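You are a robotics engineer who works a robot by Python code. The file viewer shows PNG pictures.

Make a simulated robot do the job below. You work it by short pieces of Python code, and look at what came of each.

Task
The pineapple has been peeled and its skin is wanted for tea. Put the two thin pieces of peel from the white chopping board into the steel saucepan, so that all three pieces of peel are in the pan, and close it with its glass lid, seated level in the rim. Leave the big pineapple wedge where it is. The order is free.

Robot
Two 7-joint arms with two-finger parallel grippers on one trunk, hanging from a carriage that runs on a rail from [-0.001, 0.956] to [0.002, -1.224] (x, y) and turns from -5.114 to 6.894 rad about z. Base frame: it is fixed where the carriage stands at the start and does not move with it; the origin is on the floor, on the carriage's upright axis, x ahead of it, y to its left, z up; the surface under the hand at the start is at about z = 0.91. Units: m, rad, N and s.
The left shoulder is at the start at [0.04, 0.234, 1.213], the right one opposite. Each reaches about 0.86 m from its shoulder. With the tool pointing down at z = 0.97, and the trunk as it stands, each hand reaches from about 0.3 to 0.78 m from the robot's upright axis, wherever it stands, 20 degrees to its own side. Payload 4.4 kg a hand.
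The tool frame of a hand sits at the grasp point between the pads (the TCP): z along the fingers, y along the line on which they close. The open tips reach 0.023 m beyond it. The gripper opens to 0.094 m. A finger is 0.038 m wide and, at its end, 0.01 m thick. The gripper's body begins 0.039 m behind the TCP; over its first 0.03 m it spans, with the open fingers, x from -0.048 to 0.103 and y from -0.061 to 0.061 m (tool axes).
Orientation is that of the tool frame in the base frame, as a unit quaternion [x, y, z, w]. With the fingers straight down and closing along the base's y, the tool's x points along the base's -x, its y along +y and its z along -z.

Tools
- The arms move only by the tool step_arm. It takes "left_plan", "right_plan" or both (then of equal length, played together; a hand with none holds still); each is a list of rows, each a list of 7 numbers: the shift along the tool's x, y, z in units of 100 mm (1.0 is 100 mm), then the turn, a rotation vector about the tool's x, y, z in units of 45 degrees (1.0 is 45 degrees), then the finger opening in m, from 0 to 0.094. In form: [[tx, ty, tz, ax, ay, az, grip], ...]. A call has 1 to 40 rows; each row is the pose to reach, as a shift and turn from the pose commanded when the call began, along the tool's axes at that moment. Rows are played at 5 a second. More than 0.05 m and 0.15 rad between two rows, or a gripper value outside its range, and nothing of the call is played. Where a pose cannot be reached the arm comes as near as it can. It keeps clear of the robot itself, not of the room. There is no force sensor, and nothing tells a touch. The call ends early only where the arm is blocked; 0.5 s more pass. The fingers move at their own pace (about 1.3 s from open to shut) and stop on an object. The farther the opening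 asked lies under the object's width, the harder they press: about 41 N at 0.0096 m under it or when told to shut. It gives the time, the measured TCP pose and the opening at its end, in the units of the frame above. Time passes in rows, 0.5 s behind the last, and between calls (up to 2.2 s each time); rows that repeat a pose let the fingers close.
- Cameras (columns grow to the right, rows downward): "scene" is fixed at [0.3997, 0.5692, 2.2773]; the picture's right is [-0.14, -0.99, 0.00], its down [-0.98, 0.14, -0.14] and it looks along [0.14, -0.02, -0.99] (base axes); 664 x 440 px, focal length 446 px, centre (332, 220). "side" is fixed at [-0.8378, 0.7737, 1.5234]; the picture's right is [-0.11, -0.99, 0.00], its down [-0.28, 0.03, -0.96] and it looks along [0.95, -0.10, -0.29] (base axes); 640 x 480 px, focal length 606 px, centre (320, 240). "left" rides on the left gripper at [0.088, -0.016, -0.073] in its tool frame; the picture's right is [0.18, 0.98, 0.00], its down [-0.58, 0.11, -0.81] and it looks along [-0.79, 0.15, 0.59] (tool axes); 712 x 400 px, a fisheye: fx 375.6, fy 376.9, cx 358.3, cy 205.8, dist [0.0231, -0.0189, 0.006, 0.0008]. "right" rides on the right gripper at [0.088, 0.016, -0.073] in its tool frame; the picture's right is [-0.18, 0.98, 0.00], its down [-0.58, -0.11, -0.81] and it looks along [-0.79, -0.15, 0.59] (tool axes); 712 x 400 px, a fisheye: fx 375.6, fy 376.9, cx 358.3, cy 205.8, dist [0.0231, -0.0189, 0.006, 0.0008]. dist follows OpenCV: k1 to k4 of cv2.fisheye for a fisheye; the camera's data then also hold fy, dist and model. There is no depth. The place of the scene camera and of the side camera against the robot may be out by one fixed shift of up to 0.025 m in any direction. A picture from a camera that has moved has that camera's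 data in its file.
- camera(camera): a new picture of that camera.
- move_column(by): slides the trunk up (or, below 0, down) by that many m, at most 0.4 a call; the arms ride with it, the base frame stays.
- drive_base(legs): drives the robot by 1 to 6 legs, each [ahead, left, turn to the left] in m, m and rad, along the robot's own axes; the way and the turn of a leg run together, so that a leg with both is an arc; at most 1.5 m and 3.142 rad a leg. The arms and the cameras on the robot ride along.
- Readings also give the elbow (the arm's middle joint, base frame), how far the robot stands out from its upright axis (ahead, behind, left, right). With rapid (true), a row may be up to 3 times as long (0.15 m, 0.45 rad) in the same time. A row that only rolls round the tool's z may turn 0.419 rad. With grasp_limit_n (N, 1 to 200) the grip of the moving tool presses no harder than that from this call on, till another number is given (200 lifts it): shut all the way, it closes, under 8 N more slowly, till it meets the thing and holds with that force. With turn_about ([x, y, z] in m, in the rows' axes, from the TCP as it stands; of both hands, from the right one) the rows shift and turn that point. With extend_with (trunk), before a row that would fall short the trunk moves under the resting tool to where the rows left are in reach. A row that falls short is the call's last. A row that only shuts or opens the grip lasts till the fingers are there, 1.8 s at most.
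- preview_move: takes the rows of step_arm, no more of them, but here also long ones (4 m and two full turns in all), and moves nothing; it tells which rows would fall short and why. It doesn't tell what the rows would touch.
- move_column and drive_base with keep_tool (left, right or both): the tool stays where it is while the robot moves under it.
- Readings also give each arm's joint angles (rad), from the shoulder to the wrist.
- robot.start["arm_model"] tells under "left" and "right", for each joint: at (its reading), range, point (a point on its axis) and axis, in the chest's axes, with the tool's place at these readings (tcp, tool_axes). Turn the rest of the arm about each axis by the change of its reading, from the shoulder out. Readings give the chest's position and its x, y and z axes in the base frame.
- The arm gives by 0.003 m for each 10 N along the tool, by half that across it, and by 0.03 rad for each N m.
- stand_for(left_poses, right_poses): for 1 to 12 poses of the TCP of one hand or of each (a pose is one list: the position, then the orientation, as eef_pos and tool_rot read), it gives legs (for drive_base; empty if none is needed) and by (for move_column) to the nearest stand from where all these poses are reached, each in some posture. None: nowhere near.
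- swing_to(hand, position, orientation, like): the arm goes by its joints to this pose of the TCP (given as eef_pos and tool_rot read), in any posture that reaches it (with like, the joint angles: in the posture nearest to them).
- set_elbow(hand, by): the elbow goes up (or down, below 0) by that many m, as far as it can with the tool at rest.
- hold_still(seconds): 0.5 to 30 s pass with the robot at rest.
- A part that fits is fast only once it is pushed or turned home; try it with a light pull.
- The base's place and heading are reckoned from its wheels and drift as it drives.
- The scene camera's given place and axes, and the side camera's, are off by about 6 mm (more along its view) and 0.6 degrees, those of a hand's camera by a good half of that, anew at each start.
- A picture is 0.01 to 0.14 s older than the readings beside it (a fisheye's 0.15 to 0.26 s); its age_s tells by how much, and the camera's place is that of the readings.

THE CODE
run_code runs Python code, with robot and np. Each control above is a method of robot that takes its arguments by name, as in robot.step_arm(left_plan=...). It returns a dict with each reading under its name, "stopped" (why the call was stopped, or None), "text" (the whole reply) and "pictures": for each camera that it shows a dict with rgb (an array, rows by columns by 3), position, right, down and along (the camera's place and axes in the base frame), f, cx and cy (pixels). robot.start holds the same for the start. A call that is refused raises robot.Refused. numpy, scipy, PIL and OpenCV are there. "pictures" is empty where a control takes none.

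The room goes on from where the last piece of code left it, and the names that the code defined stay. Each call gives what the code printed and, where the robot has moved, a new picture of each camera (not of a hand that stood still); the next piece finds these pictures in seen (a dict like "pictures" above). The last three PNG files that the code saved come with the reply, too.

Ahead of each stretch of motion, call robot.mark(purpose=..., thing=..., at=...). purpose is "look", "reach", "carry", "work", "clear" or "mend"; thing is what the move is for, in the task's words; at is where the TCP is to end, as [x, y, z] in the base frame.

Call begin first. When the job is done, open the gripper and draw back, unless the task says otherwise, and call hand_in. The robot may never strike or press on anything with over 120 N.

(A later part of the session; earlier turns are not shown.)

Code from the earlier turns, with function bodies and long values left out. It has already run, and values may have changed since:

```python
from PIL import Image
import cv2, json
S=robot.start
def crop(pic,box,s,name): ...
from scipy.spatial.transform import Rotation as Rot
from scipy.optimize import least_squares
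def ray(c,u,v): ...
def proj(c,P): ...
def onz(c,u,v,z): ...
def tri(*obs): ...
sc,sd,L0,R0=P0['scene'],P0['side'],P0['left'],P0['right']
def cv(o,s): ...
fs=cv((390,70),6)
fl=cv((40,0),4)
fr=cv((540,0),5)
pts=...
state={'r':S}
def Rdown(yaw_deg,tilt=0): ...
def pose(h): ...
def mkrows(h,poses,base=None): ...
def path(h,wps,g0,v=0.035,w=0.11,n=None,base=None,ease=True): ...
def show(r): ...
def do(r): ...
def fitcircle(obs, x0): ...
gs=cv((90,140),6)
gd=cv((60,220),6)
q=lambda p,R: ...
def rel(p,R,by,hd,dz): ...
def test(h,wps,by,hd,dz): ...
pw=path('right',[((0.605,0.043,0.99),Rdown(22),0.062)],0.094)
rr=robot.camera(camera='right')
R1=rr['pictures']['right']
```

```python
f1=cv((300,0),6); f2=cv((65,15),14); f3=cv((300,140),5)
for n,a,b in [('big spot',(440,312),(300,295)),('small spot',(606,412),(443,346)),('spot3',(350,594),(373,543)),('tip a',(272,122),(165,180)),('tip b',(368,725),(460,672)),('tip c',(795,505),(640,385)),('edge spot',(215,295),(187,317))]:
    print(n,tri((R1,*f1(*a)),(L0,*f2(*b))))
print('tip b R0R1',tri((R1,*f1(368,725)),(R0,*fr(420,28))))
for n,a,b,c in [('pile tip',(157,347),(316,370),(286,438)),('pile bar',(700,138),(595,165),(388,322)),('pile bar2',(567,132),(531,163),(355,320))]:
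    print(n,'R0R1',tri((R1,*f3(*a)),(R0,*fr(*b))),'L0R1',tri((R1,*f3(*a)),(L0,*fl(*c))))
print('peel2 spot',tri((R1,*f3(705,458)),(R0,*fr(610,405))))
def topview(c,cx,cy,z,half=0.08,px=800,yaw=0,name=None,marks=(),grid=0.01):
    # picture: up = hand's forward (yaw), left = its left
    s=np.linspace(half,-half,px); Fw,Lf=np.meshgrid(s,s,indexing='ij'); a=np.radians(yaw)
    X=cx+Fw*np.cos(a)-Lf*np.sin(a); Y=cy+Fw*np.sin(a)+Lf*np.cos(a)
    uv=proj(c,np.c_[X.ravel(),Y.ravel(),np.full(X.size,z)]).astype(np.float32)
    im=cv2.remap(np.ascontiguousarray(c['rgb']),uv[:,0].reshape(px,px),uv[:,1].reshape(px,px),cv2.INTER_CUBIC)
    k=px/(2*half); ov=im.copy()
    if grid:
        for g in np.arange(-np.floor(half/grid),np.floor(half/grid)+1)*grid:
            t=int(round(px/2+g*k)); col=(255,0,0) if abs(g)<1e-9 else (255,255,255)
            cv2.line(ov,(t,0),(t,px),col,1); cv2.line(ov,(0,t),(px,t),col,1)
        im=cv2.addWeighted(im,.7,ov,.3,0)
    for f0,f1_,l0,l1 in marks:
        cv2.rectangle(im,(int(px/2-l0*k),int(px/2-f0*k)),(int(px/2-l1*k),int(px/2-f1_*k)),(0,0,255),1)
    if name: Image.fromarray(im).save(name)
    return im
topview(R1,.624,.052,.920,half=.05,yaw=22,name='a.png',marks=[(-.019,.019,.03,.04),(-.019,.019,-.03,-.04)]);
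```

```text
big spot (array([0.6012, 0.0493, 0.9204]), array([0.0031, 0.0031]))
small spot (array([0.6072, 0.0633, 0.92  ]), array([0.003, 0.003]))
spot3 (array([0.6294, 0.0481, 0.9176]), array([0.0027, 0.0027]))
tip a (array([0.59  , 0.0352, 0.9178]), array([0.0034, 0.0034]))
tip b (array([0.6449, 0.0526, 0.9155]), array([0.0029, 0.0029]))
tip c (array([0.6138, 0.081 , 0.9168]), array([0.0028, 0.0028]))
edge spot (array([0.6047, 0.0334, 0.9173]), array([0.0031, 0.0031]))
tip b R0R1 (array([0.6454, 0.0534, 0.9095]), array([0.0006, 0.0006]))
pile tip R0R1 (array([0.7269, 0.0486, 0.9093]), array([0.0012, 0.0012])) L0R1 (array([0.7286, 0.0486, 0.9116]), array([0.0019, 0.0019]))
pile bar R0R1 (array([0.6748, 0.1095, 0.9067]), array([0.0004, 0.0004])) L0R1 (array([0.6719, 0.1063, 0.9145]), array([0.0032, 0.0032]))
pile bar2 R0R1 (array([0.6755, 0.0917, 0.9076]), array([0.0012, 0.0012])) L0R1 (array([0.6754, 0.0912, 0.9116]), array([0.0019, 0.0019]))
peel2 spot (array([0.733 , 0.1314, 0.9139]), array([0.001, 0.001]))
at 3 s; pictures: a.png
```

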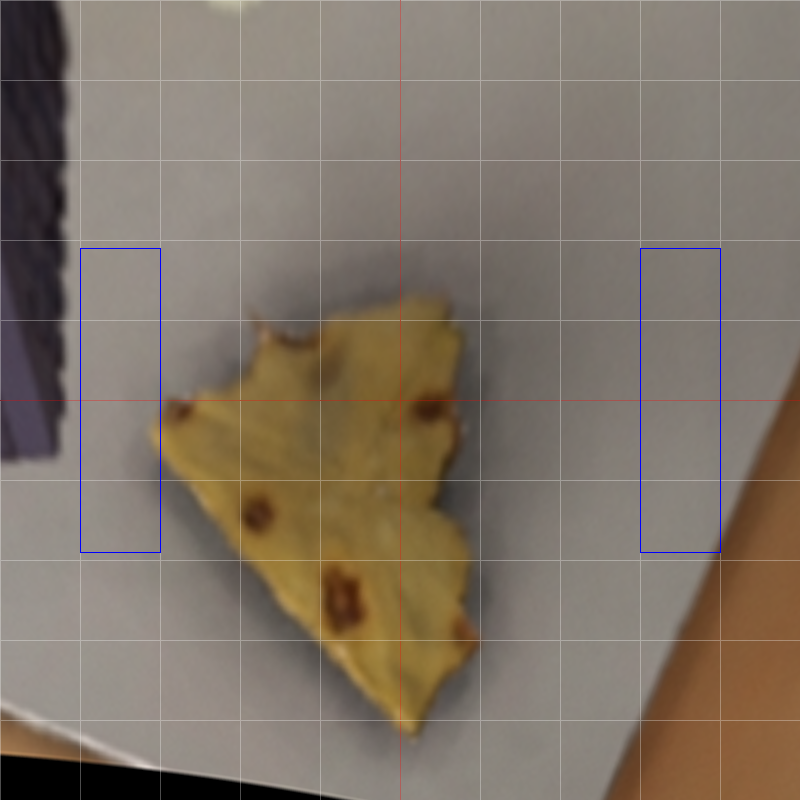

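```python
def adj(c,e,Rt=None):
    # e: 3 shift + 3 rot, in tool axes (Rt) or base axes
    t,w=(e[:3],e[3:]) if Rt is None else (Rt.apply(e[:3]),Rt.apply(e[3:]))
    Q=Rot.from_rotvec(w); d=dict(c); d['position']=c['position']+t
    for k in('right','down','along'): d[k]=Q.apply(c[k])
    return d
cams={'s':(sc,'scene',None),'d':(sd,'side',None),'l':(L0,'left',Rot.from_quat(S['left_tool_rot'])),'r':(R0,'right',Rot.from_quat(S['right_tool_rot'])),'r1':(R1,'right',pose('right')[1])}
obs={k:dict(v) for k,v in pts.items()}
obs['p1a'].update(r1=f1(272,122),l=f2(165,180)); obs['p1b'].update(r1=f1(368,725),l=f2(460,672)); obs['p1c'].update(r1=f1(795,505),l=f2(640,385))
obs['bigspot']=dict(r1=f1(440,312),l=f2(300,295),s=fs(612,766)); obs['smallspot']=dict(r1=f1(606,412),l=f2(443,346),s=fs(583,760)); obs['spot3']=dict(r1=f1(350,594),l=f2(373,543))
obs['pile1']=dict(r1=f3(157,347),r=fr(316,370),l=fl(286,438),s=fs(563,541)); obs['pile2']=dict(r1=f3(700,138),r=fr(595,165),l=fl(388,322)); obs['pile3']=dict(r1=f3(567,132),r=fr(531,163),l=fl(355,320))
obs['p2spot']=dict(r1=f3(705,458),r=fr(610,405))
obs['knob']=dict(s=gs(362,790),d=gd(343,672)); obs['hole']=dict(s=gs(495,780),d=gd(600,378))
obs['hobfr']=dict(s=(269,211),d=(277,297),l=(578,109))
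obs['trivet']=dict(s=(310.5,243),d=(323.5,333),l=(549,36))
flat=['speck','c1','c2','c3','pile1','pile2','pile3']
sig={'trivet':3,'hobfr':1.5}
def bundle(obs,cams,flat,sig={}):
    names=list(obs); X0=np.array([tri(*[(cams[k][0],*v) for k,v in obs[n].items()])[0] for n in names])
    G=['scene','side','left','right']
    def unpack(x):
        E={g:x[6*i:6*i+6].copy() for i,g in enumerate(G)}; sh=x[24:27]
        E['scene'][:3]+=sh; E['side'][:3]+=sh
        return E,x[27],x[28:].reshape(-1,3)
    def res(x):
        E,zb,X=unpack(x); cc={k:adj(c,E[g],Rt) for k,(c,g,Rt) in cams.items()}; out=[]
        for n,Pp in zip(names,X):
            for k,v in obs[n].items(): out+=list((proj(cc[k],Pp)[0]-v)/(sig.get(n,1)*(1.2 if k.startswith('r') or k.startswith('l') else .7)))
            if n in flat: out.append((Pp[2]-zb)/.0005)
        for i,g in enumerate(G):
            s=(.004,.007) if i<2 else (.0023,.004)
            out+=list(x[6*i:6*i+3]/s[0])+list(x[6*i+3:6*i+6]/s[1])
        out+=list(x[24:27]/.012)
        return np.array(out)
    s=least_squares(res,np.r_[np.zeros(27),.91,X0.ravel()],x_scale=.01,loss='soft_l1')
    E,zb,X=unpack(s.x); cov=np.linalg.inv(s.jac.T@s.jac)
    print('zb',zb,np.sqrt(cov[27,27]),'cost',s.cost); print(E)
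    return E,zb,dict(zip(names,X))
E,zb,X=bundle(obs,cams,flat,sig)
for k,v in X.items(): print(k,v)
R1a=adj(R1,E['right'],pose('right')[1])
topview(R1a,.613,.058,zb+.006,half=.05,yaw=22,name='a.png',marks=[(-.019,.019,.03,.04),(-.019,.019,-.03,-.04)]);
```

```text
zb 0.9096773586397883 0.0027741928572259217 cost 30.431007297316274
{'scene': array([ 0.0058,  0.0047, -0.0061,  0.0005, -0.0031, -0.0071]), 'side': array([ 0.0063,  0.0042, -0.0086, -0.0052,  0.0005,  0.0075]), 'left': array([ 0.005 ,  0.0005, -0.0007, -0.0061,  0.0017,  0.0031]), 'right': array([ 0.0002, -0.0019,  0.0005, -0.0065,  0.0025, -0.0024])}
speck [0.7369 0.2173 0.9096]
p1a [0.5873 0.034  0.9149]
p1b [0.6423 0.052  0.9128]
p1c [0.6116 0.0804 0.9143]
p2a [0.7176 0.1586 0.9129]
p2b [0.7653 0.1084 0.9183]
p2c [0.7698 0.1473 0.9156]
c1 [0.8803 0.1284 0.9096]
c2 [0.8212 0.1358 0.9096]
c3 [0.8078 0.1399 0.9097]
wt [0.8638 0.171  0.95  ]
bigspot [0.5994 0.0486 0.9164]
smallspot [0.6053 0.0628 0.9164]
spot3 [0.6272 0.0476 0.9149]
pile1 [0.7248 0.0483 0.9098]
pile2 [0.6713 0.1069 0.9098]
pile3 [0.673  0.0906 0.9097]
p2spot [0.73   0.13   0.9156]
knob [0.5273 1.1226 0.8926]
hole [0.5119 1.0115 1.0187]
hobfr [0.6596 0.7361 0.8984]
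trivet [0.5461 0.6258 0.8595]
at 3 s; pictures: a.png
```

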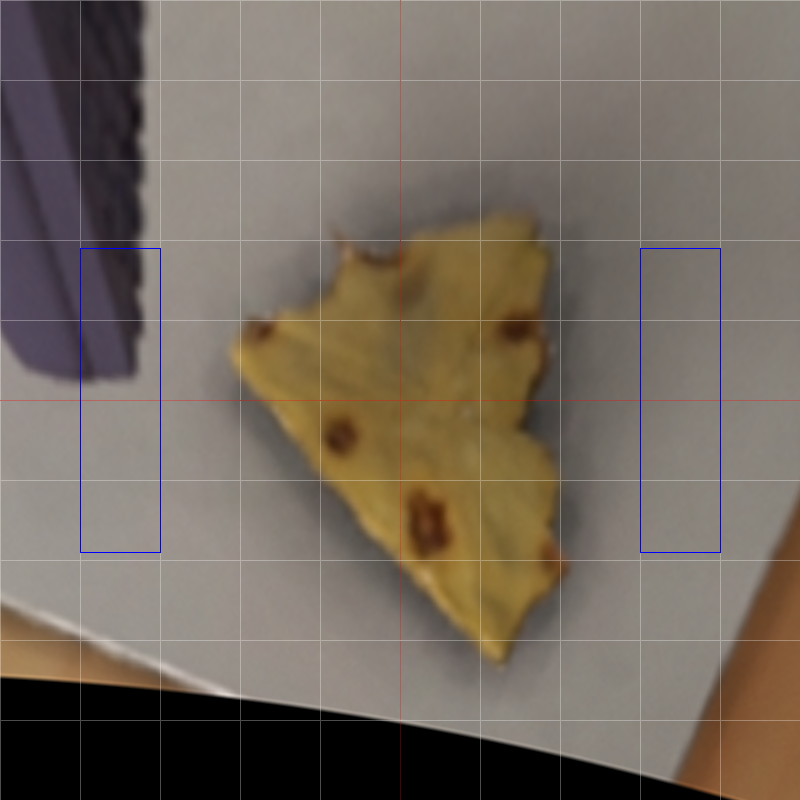

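```python
g=0.062
pw=path('right',[((0.6155,0.058,0.96),Rdown(22),g),((0.616,0.059,0.9335),Rdown(22),g)],g,v=.016)
r=do(robot.step_arm(right_plan=mkrows('right',pw)))
R2=robot.camera(camera='right')['pictures']['right']
crop(R2,(200,40,540,280),3,'a.png')
```

```text
{'stopped': None, 'clock': 4.4, 'left_eef_pos': [0.4837, 0.3555, 1.2129], 'left_tool_rot': [0.0, 1.0, 0.0, 0.0], 'left_width': 0.0941, 'left_joint angles': [-0.557, 2.272, 0.614, 1.801, 2.128, -1.389, 0.578], 'left_elbow': [0.1976, 0.5106, 1.419], 'right_eef_pos': [0.614, 0.058, 0.9365], 'right_tool_rot': [-0.191, 0.982, 0.001, 0.001], 'right_width': 0.0621, 'right_joint angles': [1.363, -0.031, -1.548, 0.932, -1.756, 1.47, -2.555], 'right_elbow': [0.4073, -0.1918, 1.1374], "right joints allow a turn about the tool's z of": [5.934, -0.349], 'trunk travel left (down, up)': [-0.35, 0.42], 'robot x, y, heading': [-0.0019, 0.0018, 0.005], 'stands out': [0.667, 0.094, 0.593, 0.294], 'chest position': [0.0, -0.0004, 1.2141]}
at 4 s; pictures: scene, right, side, a.png
```

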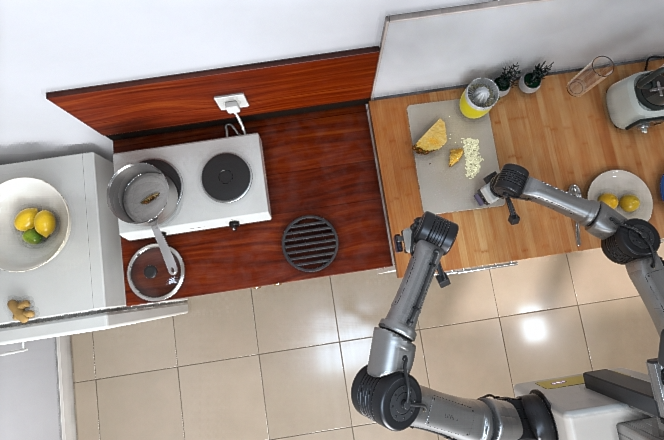

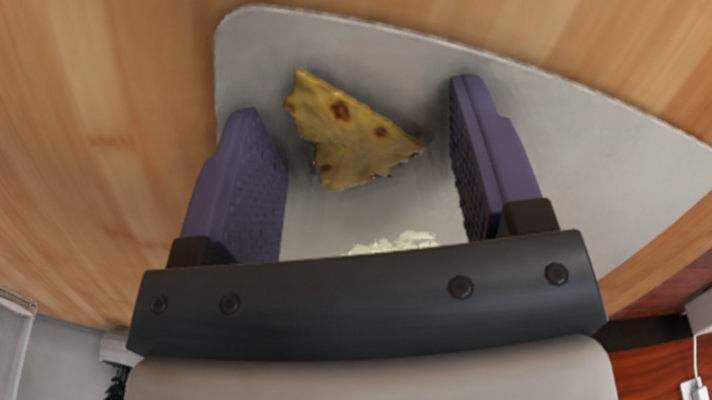

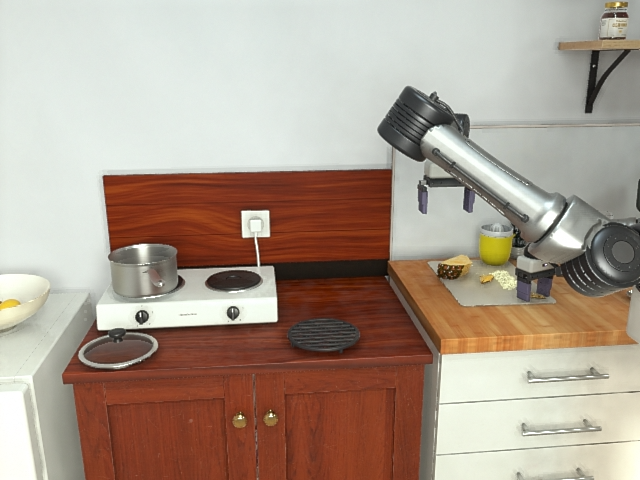

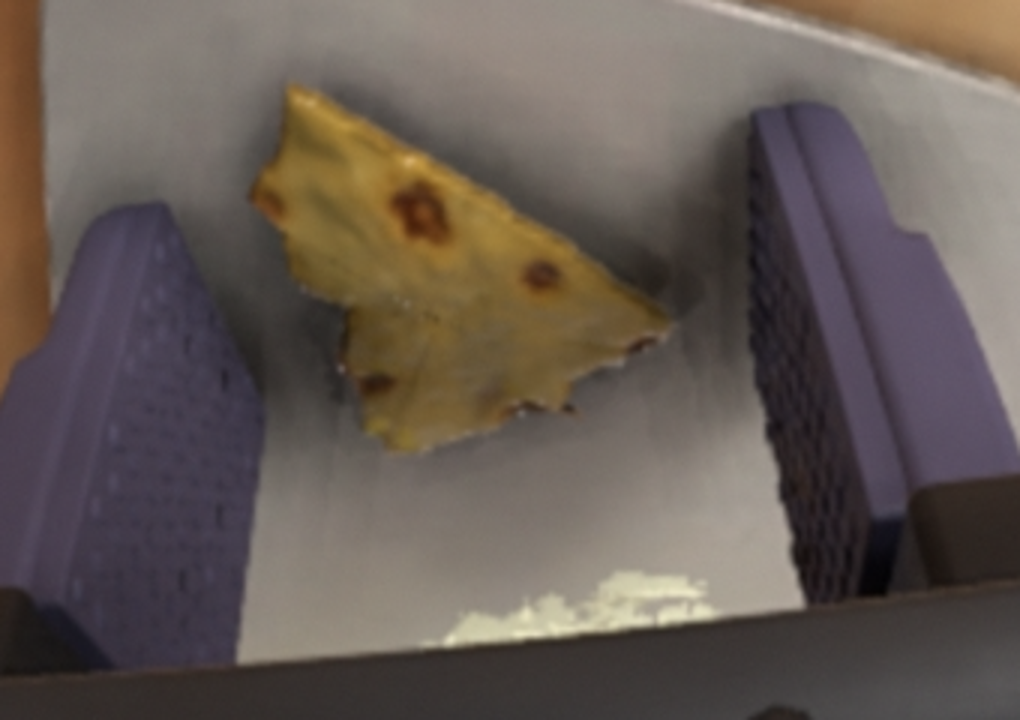

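```python
f4=cv((200,40),3)
cams['r2']=(R2,'right',pose('right')[1])
obs['bigspot']['r2']=f4(421,212); obs['smallspot']['r2']=f4(541,274); obs['spot3']['r2']=f4(376,383); obs['p1a']['r2']=f4(290,85); obs['p1c']['r2']=f4(672,326); obs['p1b']['r2']=f4(392,450)
obs['pile2']['r2']=f4(706,586); obs['pile3']['r2']=f4(612,577)
obs.pop('hobfr',None)
for n in ['bigspot','smallspot','spot3','p1a','p1b','p1c','pile2','pile3']:
    print(n,tri((R1,*obs[n]['r1']),(R2,*obs[n]['r2'])))
E,zb,X=bundle(obs,cams,flat,sig)
print({k:X[k] for k in ['bigspot','p1a','p1b','p1c','p2a','p2b','p2c','knob']})
p,Rr=pose('right')
for n,uv in [('L near',f4(163,203)),('L far',f4(262,400)),('R near',f4(753,112)),('R far',f4(750,330))]:
    o,d=ray(R2,*uv); o=Rr.inv().apply(o-p); d=Rr.inv().apply(d); y=-.031 if n[0]=='L' else .031
    print(n,'on y plane',o+d*(y-o[1])/d[1],'on z=.023',o+d*(.023-o[2])/d[2])
```

```text
bigspot (array([0.6013, 0.0501, 0.9139]), array([0., 0.]))
smallspot (array([0.607 , 0.0645, 0.9144]), array([0.0001, 0.0001]))
spot3 (array([0.6283, 0.0488, 0.9147]), array([0.0002, 0.0002]))
p1a (array([0.5885, 0.0349, 0.9128]), array([0.0002, 0.0002]))
p1b (array([0.6431, 0.053 , 0.9132]), array([0.0001, 0.0001]))
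p1c (array([0.6125, 0.0819, 0.9136]), array([0.0002, 0.0002]))
pile2 (array([0.6712, 0.1084, 0.9107]), array([0.0006, 0.0006]))
pile3 (array([0.6786, 0.0943, 0.9059]), array([0.0009, 0.0009]))
zb 0.9100694409380887 0.0023870000478559265 cost 15.607420826831156
{'scene': array([ 0.0052,  0.005 , -0.0005,  0.0013, -0.0024, -0.0062]), 'side': array([ 0.0058,  0.0049, -0.0032,  0.0019, -0.0003,  0.0048]), 'left': array([ 0.0044,  0.0009,  0.0004, -0.0024,  0.0028,  0.0018]), 'right': array([-0.0002, -0.0023, -0.0004, -0.0079,  0.0046, -0.0023])}
{'bigspot': array([0.5996, 0.0485, 0.9165]), 'p1a': array([0.5875, 0.0336, 0.9148]), 'p1b': array([0.6422, 0.0517, 0.9137]), 'p1c': array([0.6118, 0.0803, 0.9147]), 'p2a': array([0.7174, 0.1586, 0.914 ]), 'p2b': array([0.7653, 0.1085, 0.9189]), 'p2c': array([0.7698, 0.1474, 0.9164]), 'knob': array([0.5249, 1.1229, 0.9028])}
L near on y plane [ 0.02   -0.031   0.0253] on z=.023 [ 0.0216 -0.0299  0.023 ]
L far on y plane [-0.0147 -0.031   0.026 ] on z=.023 [-0.0115 -0.0295  0.023 ]
R near on y plane [0.0305 0.031  0.0108] on z=.023 [0.0218 0.033  0.023 ]
R far on y plane [-0.0013  0.031   0.0149] on z=.023 [-0.0098  0.0323  0.023 ]
at 4 s; pictures: none, as the robot has not moved
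```

```python
AM=S['arm_model']
def fk(h,qs):
    m=AM[h]; p=np.array(m['tcp']); Rm=np.array(m['tool_axes']).T
    for i in range(6,-1,-1):
        Q=Rot.from_rotvec(np.array(m['axis'][i])*(qs[i]-m['at'][i])); o=np.array(m['point'][i]); p=o+Q.apply(p-o); Rm=Q.as_matrix()@Rm
    return p,Rot.from_matrix(Rm)
for qs,meas in [(S['right_joint angles'],S['right_eef_pos']),([1.433, 0.044, -1.508, 1.075, -1.716, 1.557, -2.496],[0.6074, 0.0435, 0.9913]),(state['r']['right_joint angles'],state['r']['right_eef_pos'])]:
    p,Q=fk('right',qs); print(p+[0,0,1.2138],meas,Q.as_quat())
print(state['r']['text'])
ims=[topview(c,.63,.03,.908,half=.13,px=650,grid=0) for c in (R0,R1,R2)]
Image.fromarray(np.hstack(ims)).save('a.png')
```

```text
[ 0.5925 -0.1865  1.139 ] [0.5924, -0.1869, 1.1373] [-0.0003  1.      0.0001 -0.0006]
[0.6063 0.043  0.9924] [0.6074, 0.0435, 0.9913] [-0.19    0.9818  0.0001 -0.0017]
[0.6138 0.0579 0.9373] [0.614, 0.058, 0.9365] [-0.1905  0.9817  0.      0.0005]
clock: 4.4
left_eef_pos: [0.4837, 0.3555, 1.2129]
left_tool_rot: [0.0, 1.0, 0.0, 0.0]
left_width: 0.0941
left_joint angles: [-0.557, 2.272, 0.614, 1.801, 2.128, -1.389, 0.578]
left_elbow: [0.1976, 0.5106, 1.419]
right_eef_pos: [0.614, 0.058, 0.9365]
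right_tool_rot: [-0.191, 0.982, 0.001, 0.001]
right_width: 0.0621
right_joint angles: [1.363, -0.031, -1.548, 0.932, -1.756, 1.47, -2.555]
right_elbow: [0.4073, -0.1918, 1.1374]
right joints allow a turn about the tool's z of: [5.934, -0.349]
trunk travel left (down, up): [-0.35, 0.42]
robot x, y, heading: [-0.0019, 0.0018, 0.005]
stands out: [0.667, 0.094, 0.593, 0.294]
chest position: [0.0, -0.0004, 1.2141]
chest axes: [[1.0, -0.0002, 0.0002], [0.0002, 1.0, -0.0003], [-0.0002, 0.0003, 1.0]]
at 4 s; pictures: a.png
```

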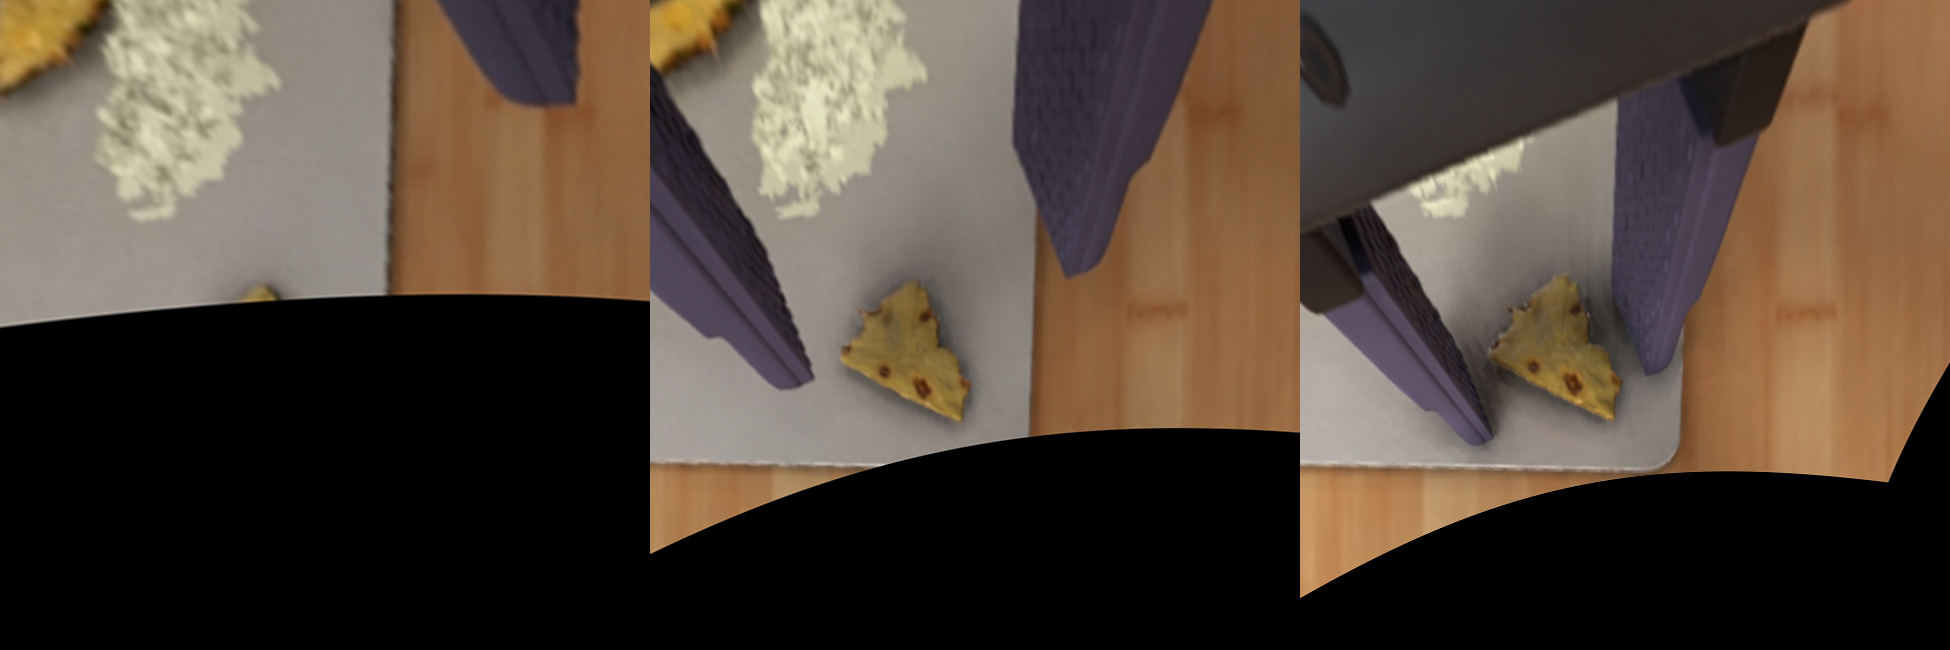

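```python
rr=robot.camera(camera='right'); R3=rr['pictures']['right']
print(rr['text']); 
for c in (R2,seen['right'],R3): print(c['position'],c['along'],c['age_s'])
def shift(a,b,box):
    A=cv2.cvtColor(a['rgb'],cv2.COLOR_RGB2GRAY)[box[1]:box[3],box[0]:box[2]].astype(np.float32);B=cv2.cvtColor(b['rgb'],cv2.COLOR_RGB2GRAY)[box[1]:box[3],box[0]:box[2]].astype(np.float32)
    W=np.eye(2,3,dtype=np.float32); cv2.findTransformECC(A,B,W,cv2.MOTION_TRANSLATION); return W[:,2]
print(shift(R2,R3,(290,60,440,200)))
pv=robot.preview_move(right_plan=[[0,0,0,0,0,0,.062]]); print(pv.keys())
crop(R3,(200,40,540,280),3,'a.png')
crop(robot.camera(camera='side')['pictures']['side'],(490,250,580,320),10,'b.png')
```

```text
taken
[0.5249 0.0408 1.008 ] [ 0.7905  0.1589 -0.5915] 0.186
[0.5249 0.0408 1.008 ] [ 0.7905  0.1589 -0.5915] 0.186
[0.5249 0.0408 1.008 ] [ 0.7905  0.1589 -0.5915] 0.186
[-0.0098  0.0006]
dict_keys(['stopped', 'text', 'every row is in reach', 'pictures'])
at 4 s; pictures: scene, side, a.png, b.png
```

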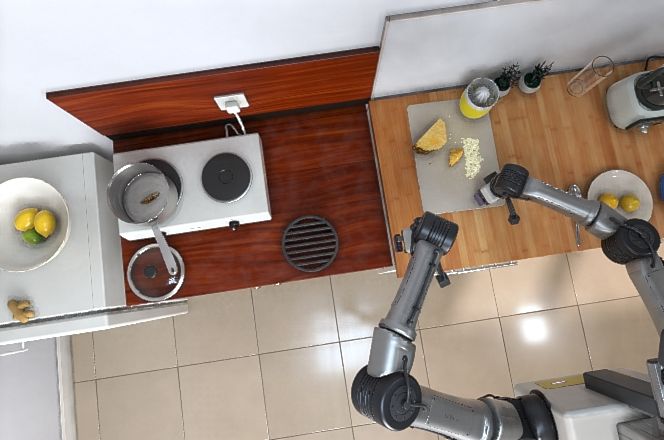

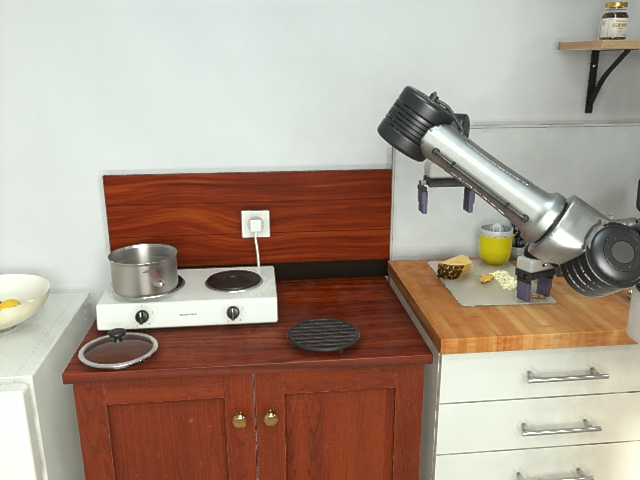

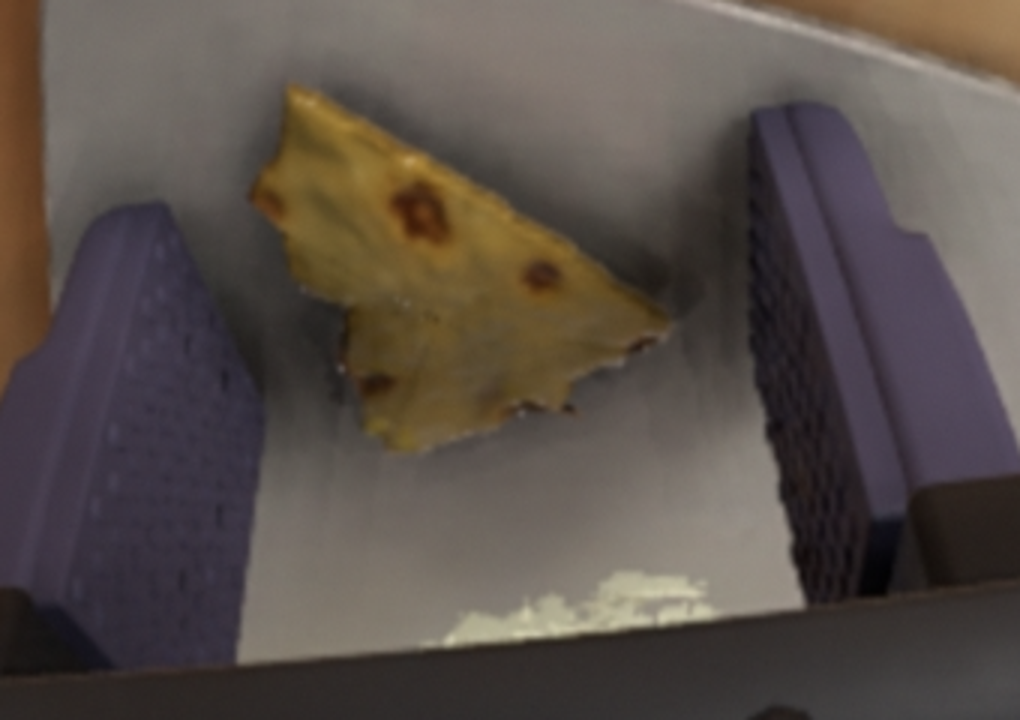

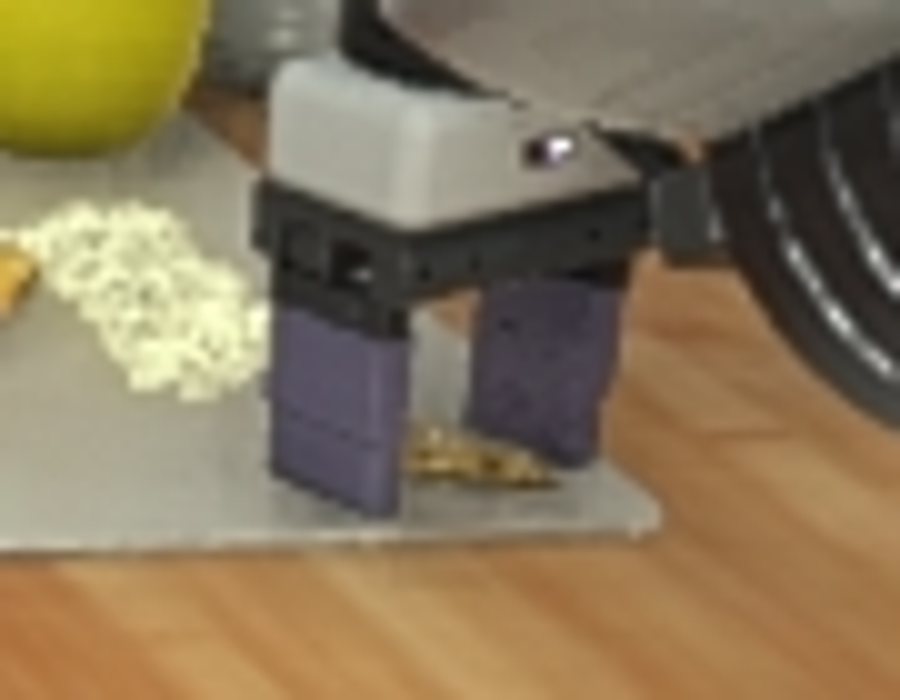

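```python
f5=cv((490,250),10)
p,Rr=pose('right')
for n,a,b in [('R near inner',f4(753,112),f5(402,513)),('L near inner',f4(163,203),f5(570,467)),('L far inner',f4(262,400),f5(468,430)),('tip a',f4(290,85),f5(556,485)),('big spot',f4(421,212),f5(488,463)),('board corner',(226,13),f5(655,527))]:
    x,e=tri((R2,*a),(sd,*b)); x2,e2=tri((adj(R2,E['right'],Rr),*a),(adj(sd,E['side']),*b)); print(n,x,e,x2,e2)
```

```text
R near inner [0.5716 0.0723 0.9209] [0.006 0.006] [0.5825 0.0795 0.9116] [0.0005 0.0005]
L near inner [0.5919 0.0189 0.9222] [0.0071 0.0071] [0.6071 0.0209 0.9117] [0.0003 0.0003]
L far inner [0.6165 0.0329 0.9244] [0.0052 0.0052] [0.6405 0.0337 0.9096] [0.0003 0.0003]
tip a [0.5759 0.0304 0.9239] [0.0067 0.0067] [0.5879 0.0339 0.9146] [0.0006 0.0006]
big spot [0.5835 0.0444 0.9286] [0.006 0.006] [0.5989 0.0484 0.9174] [0.0001 0.0001]
board corner [0.5698 0.0064 0.9112] [0.0076 0.0076] [0.5763 0.0111 0.9066] [0.0009 0.0009]
at 4 s; pictures: none, as the robot has not moved
```

```python
r=do(robot.step_arm(right_plan=[[0,0,0,0,0,0,0.0]],grasp_limit_n=18))
print('width',r['right_width'])
Rg=robot.camera(camera='right')['pictures']['right']; crop(Rg,(200,40,540,280),3,'a.png')
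```

```text
{'stopped': None, 'clock': 6.7, 'left_eef_pos': [0.4823, 0.3561, 1.2122], 'left_tool_rot': [0.0, 1.0, 0.0, 0.001], 'left_width': 0.0941, 'left_joint angles': [-0.557, 2.272, 0.614, 1.799, 2.128, -1.389, 0.578], 'left_elbow': [0.1975, 0.5075, 1.4159], 'right_eef_pos': [0.6148, 0.0584, 0.9373], 'right_tool_rot': [-0.19, 0.982, 0.0, 0.0], 'right_width': 0.0385, 'right_joint angles': [1.363, -0.033, -1.548, 0.927, -1.754, 1.471, -2.557], 'right_elbow': [0.402, -0.1909, 1.1377], "right joints allow a turn about the tool's z of": [5.934, -0.349], 'trunk travel left (down, up)': [-0.35, 0.42], 'robot x, y, heading': [-0.0019, 0.0019, 0.005], 'stands out': [0.669, 0.094, 0.593, 0.294], 'chest position': [-0.0003, -0.0002, 1.2132]}
width 0.0385
at 7 s; pictures: scene, right, side, a.png
```

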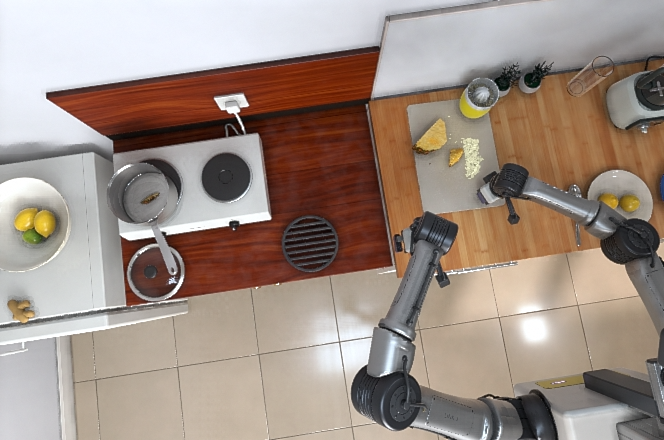

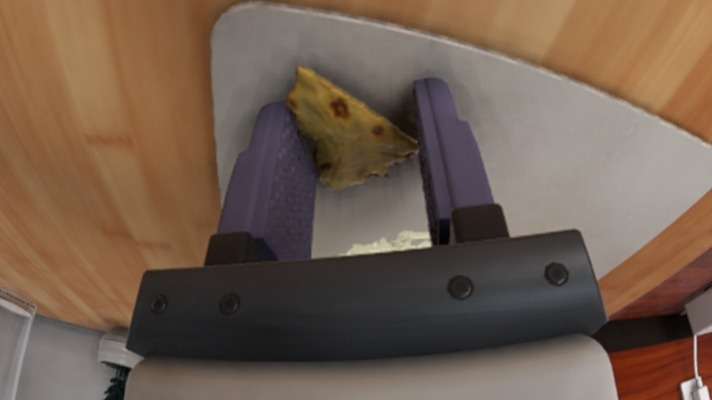

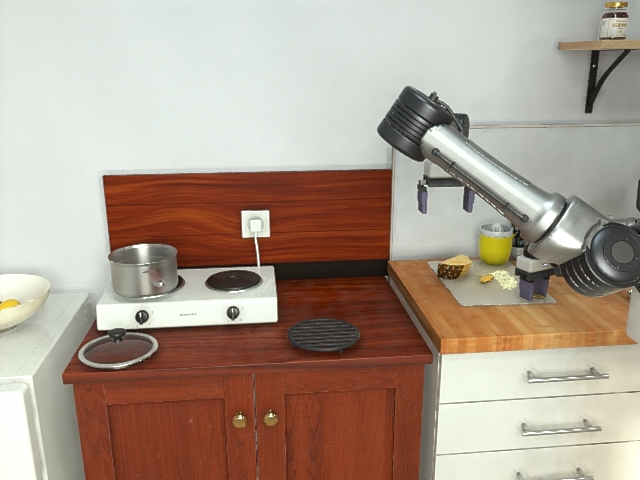

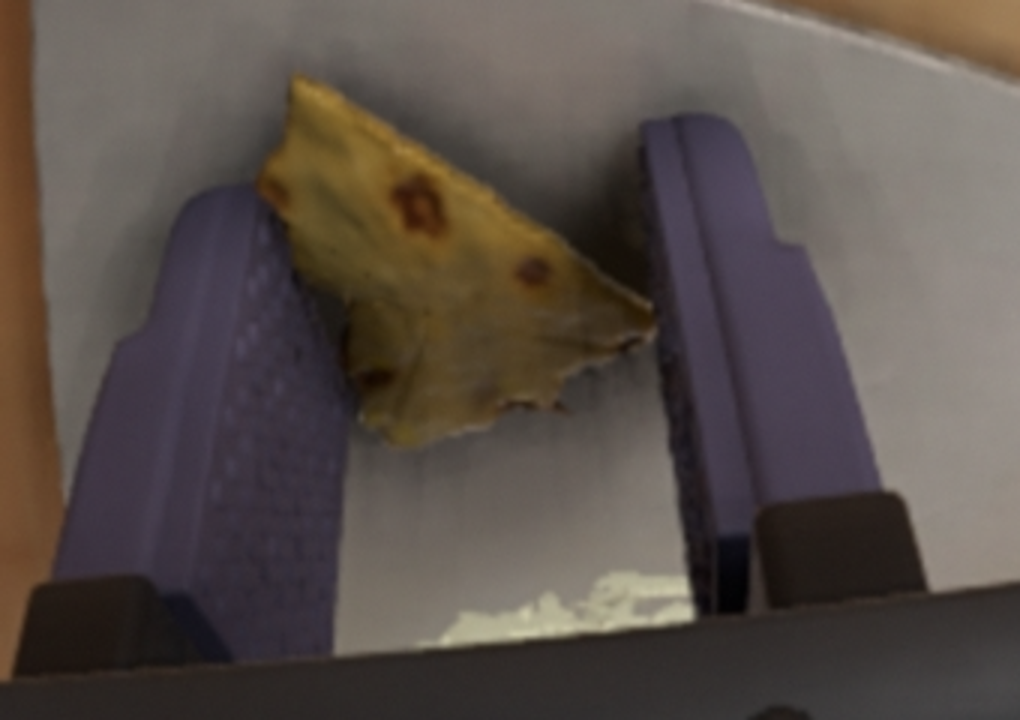

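```python
robot.mark(purpose='carry',thing='near piece of peel',at=[.59,-.14,1.13])
p,Rr=pose('right')
pw=path('right',[(p+[0,0,.04],Rr,0),((0.60,0.0,1.07),Rdown(12),0),((0.59,-0.14,1.13),Rdown(-5),0)],0,v=.03)
r=do(robot.step_arm(right_plan=mkrows('right',pw)))
for hd in(-.55,-.6,-.65):
    test('left',[((.735,.15,1.0),Rdown(-45)),((.752,.137,.93),Rdown(-45))],0,hd,0)
topview(adj(R0,E['right'],Rot.from_quat(S['right_tool_rot'])),.752,.137,.917,half=.08,yaw=-45,name='a.png',marks=[(-.019,.019,.026,.036),(-.019,.019,-.026,-.036)]);
```

```text
{'stopped': None, 'clock': 9.8, 'left_eef_pos': [0.4823, 0.3554, 1.2127], 'left_tool_rot': [0.0, 1.0, 0.0, 0.0], 'left_width': 0.0941, 'left_joint angles': [-0.557, 2.272, 0.614, 1.799, 2.128, -1.389, 0.578], 'left_elbow': [0.1944, 0.5112, 1.4135], 'right_eef_pos': [0.5889, -0.1443, 1.1278], 'right_tool_rot': [0.042, 0.999, 0.001, 0.003], 'right_width': 0.0377, 'right_joint angles': [1.597, 0.51, -1.396, 1.48, -1.571, 1.754, -2.087], 'right_elbow': [0.3794, -0.3893, 1.2284], "right joints allow a turn about the tool's z of": [5.061, -0.873], 'trunk travel left (down, up)': [-0.35, 0.42], 'robot x, y, heading': [-0.0019, 0.0019, 0.005], 'stands out': [0.642, 0.094, 0.593, 0.466], 'chest position': [-0.0005, 0.0011, 1.2124]}
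left 0 -0.55 0 8 every row is in reach
left 0 -0.6 0 8 every row is in reach
left 0 -0.65 0 9 every row is in reach
at 10 s; pictures: scene, right, side, a.png
```

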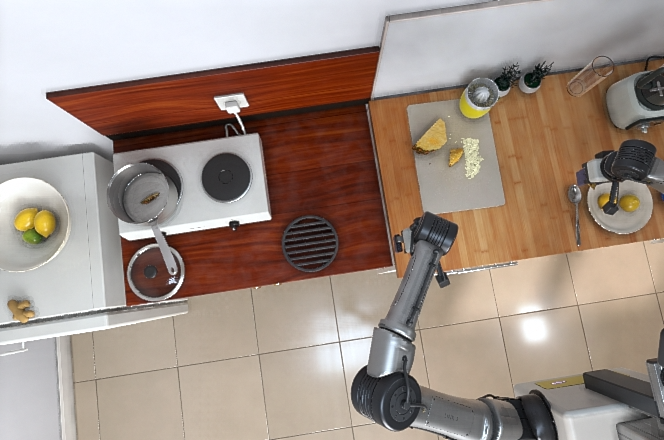

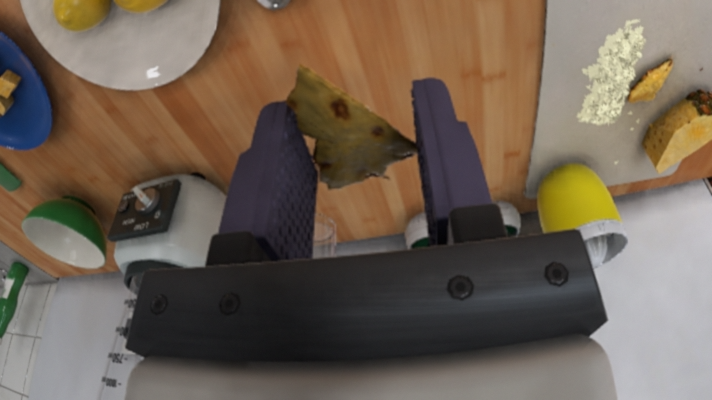

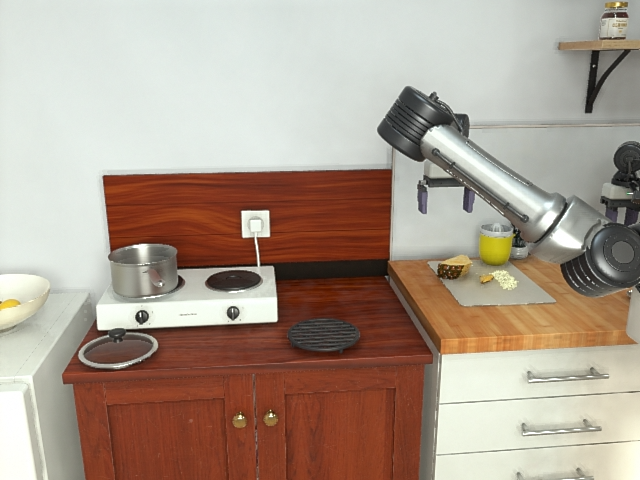

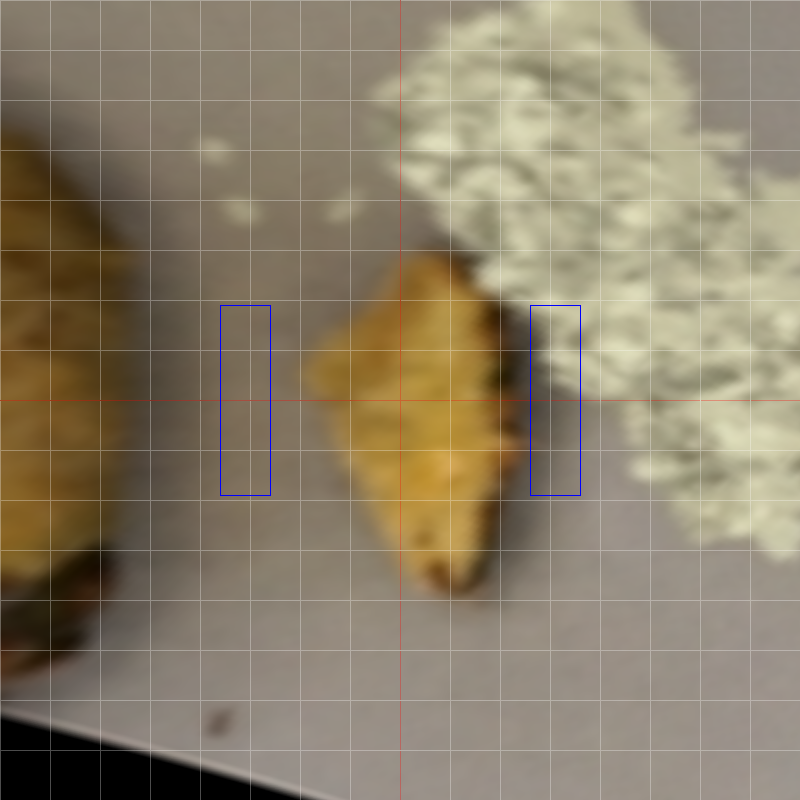

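```python
robot.mark(purpose='reach',thing='far piece of peel',at=[.749,.136,.935])
r=do(robot.drive_base(legs=[[0,0,-0.6]]))
pw=path('left',[((0.715,0.13,1.06),Rdown(-43),0.058),((0.741,0.144,0.995),Rdown(-45),0.058)],0.094,v=.032)
print(robot.preview_move(left_plan=mkrows('left',pw+[(np.array([.749,.136,.932]),Rdown(-45),.058)]))['text'])
```

```text
{'stopped': None, 'clock': 11.9, 'left_eef_pos': [0.5973, 0.0395, 1.212], 'left_tool_rot': [0.28, 0.96, 0.0, -0.001], 'left_width': 0.0941, 'left_joint angles': [-0.557, 2.272, 0.614, 1.799, 2.128, -1.389, 0.578], 'left_elbow': [0.4401, 0.3223, 1.4157], 'right_eef_pos': [0.418, -0.4367, 1.1267], 'right_tool_rot': [0.325, 0.946, 0.0, 0.0], 'right_width': 0.0377, 'right_joint angles': [1.597, 0.506, -1.396, 1.475, -1.567, 1.759, -2.08], 'right_elbow': [0.1116, -0.5352, 1.2279], 'trunk travel left (down, up)': [-0.35, 0.42], 'robot x, y, heading': [-0.0004, -0.0054, -0.568], 'stands out': [0.642, 0.094, 0.594, 0.465], 'chest position': [-0.0004, 0.0012, 1.2124]}
every row is in reach
at 12 s; pictures: scene, right, left, side
```

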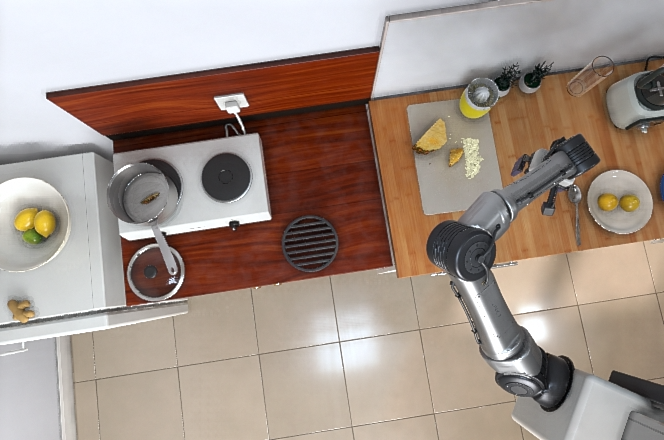

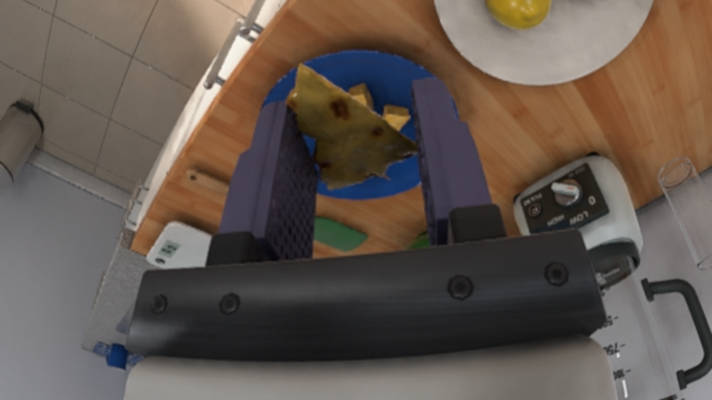

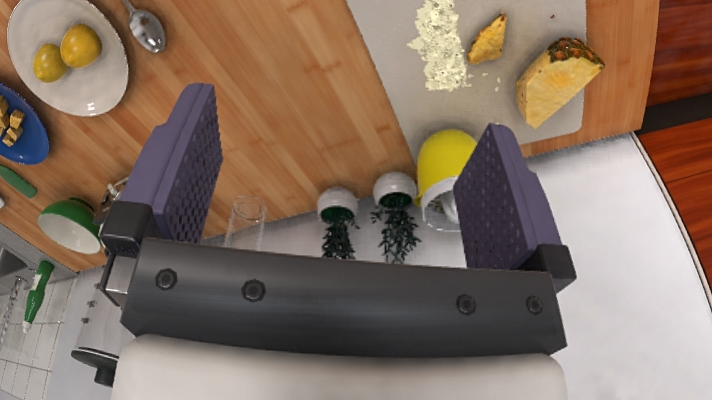

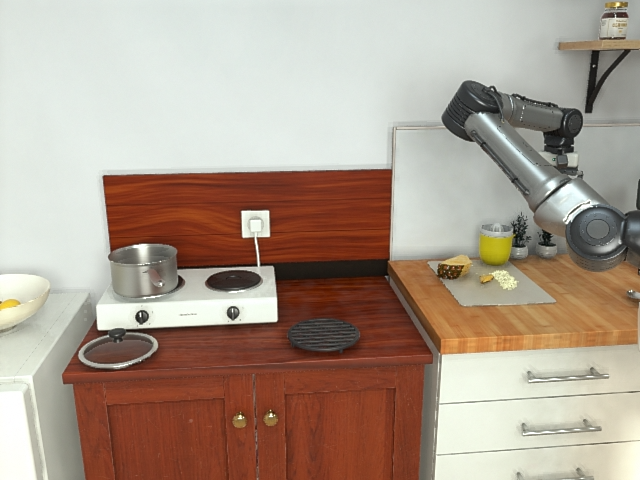

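```python
L1=seen['left']; L1R=pose('left')[1]
c=adj(L1,E['left'],L1R)
print('speck',onz(c,553,16.5,.91),'tips',onz(c,504,13,.914),onz(c,470,64,.918),onz(c,500,58,.916))
r=do(robot.step_arm(left_plan=mkrows('left',pw)))
L2=robot.camera(camera='left')['pictures']['left']; L2R=pose('left')[1]
crop(L1,(400,0,620,140),4.5,'b.png')
crop(L2,(240,0,520,200),3.5,'c.png')
topview(adj(L2,E['left'],L2R),.749,.136,.917,half=.08,yaw=-45,name='a.png',marks=[(-.019,.019,.029,.039),(-.019,.019,-.029,-.039)]);
```

```text
speck [0.7358 0.2185 0.91  ] tips [0.7156 0.1606 0.914 ] [0.767  0.1101 0.918 ] [0.7708 0.1465 0.916 ]
{'stopped': None, 'clock': 14.5, 'left_eef_pos': [0.742, 0.1438, 0.9965], 'left_tool_rot': [0.384, 0.923, 0.0, -0.001], 'left_width': 0.0585, 'left_joint angles': [-1.068, 2.185, 0.538, 1.356, 2.032, -1.072, -0.087], 'left_elbow': [0.5022, 0.3061, 1.2996], 'right_eef_pos': [0.4176, -0.437, 1.1263], 'right_tool_rot': [0.325, 0.946, 0.0, 0.0], 'right_width': 0.0377, 'right_joint angles': [1.593, 0.506, -1.398, 1.475, -1.569, 1.756, -2.079], 'right_elbow': [0.1127, -0.5307, 1.2261], "left joints allow a turn about the tool's z of": [2.967, -3.491], 'trunk travel left (down, up)': [-0.35, 0.42], 'robot x, y, heading': [-0.0004, -0.0054, -0.569], 'stands out': [0.642, 0.094, 0.609, 0.465], 'chest position': [0.0002, 0.0003, 1.2149]}
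at 14 s; pictures: scene, left, side, b.png, c.png, a.png
```

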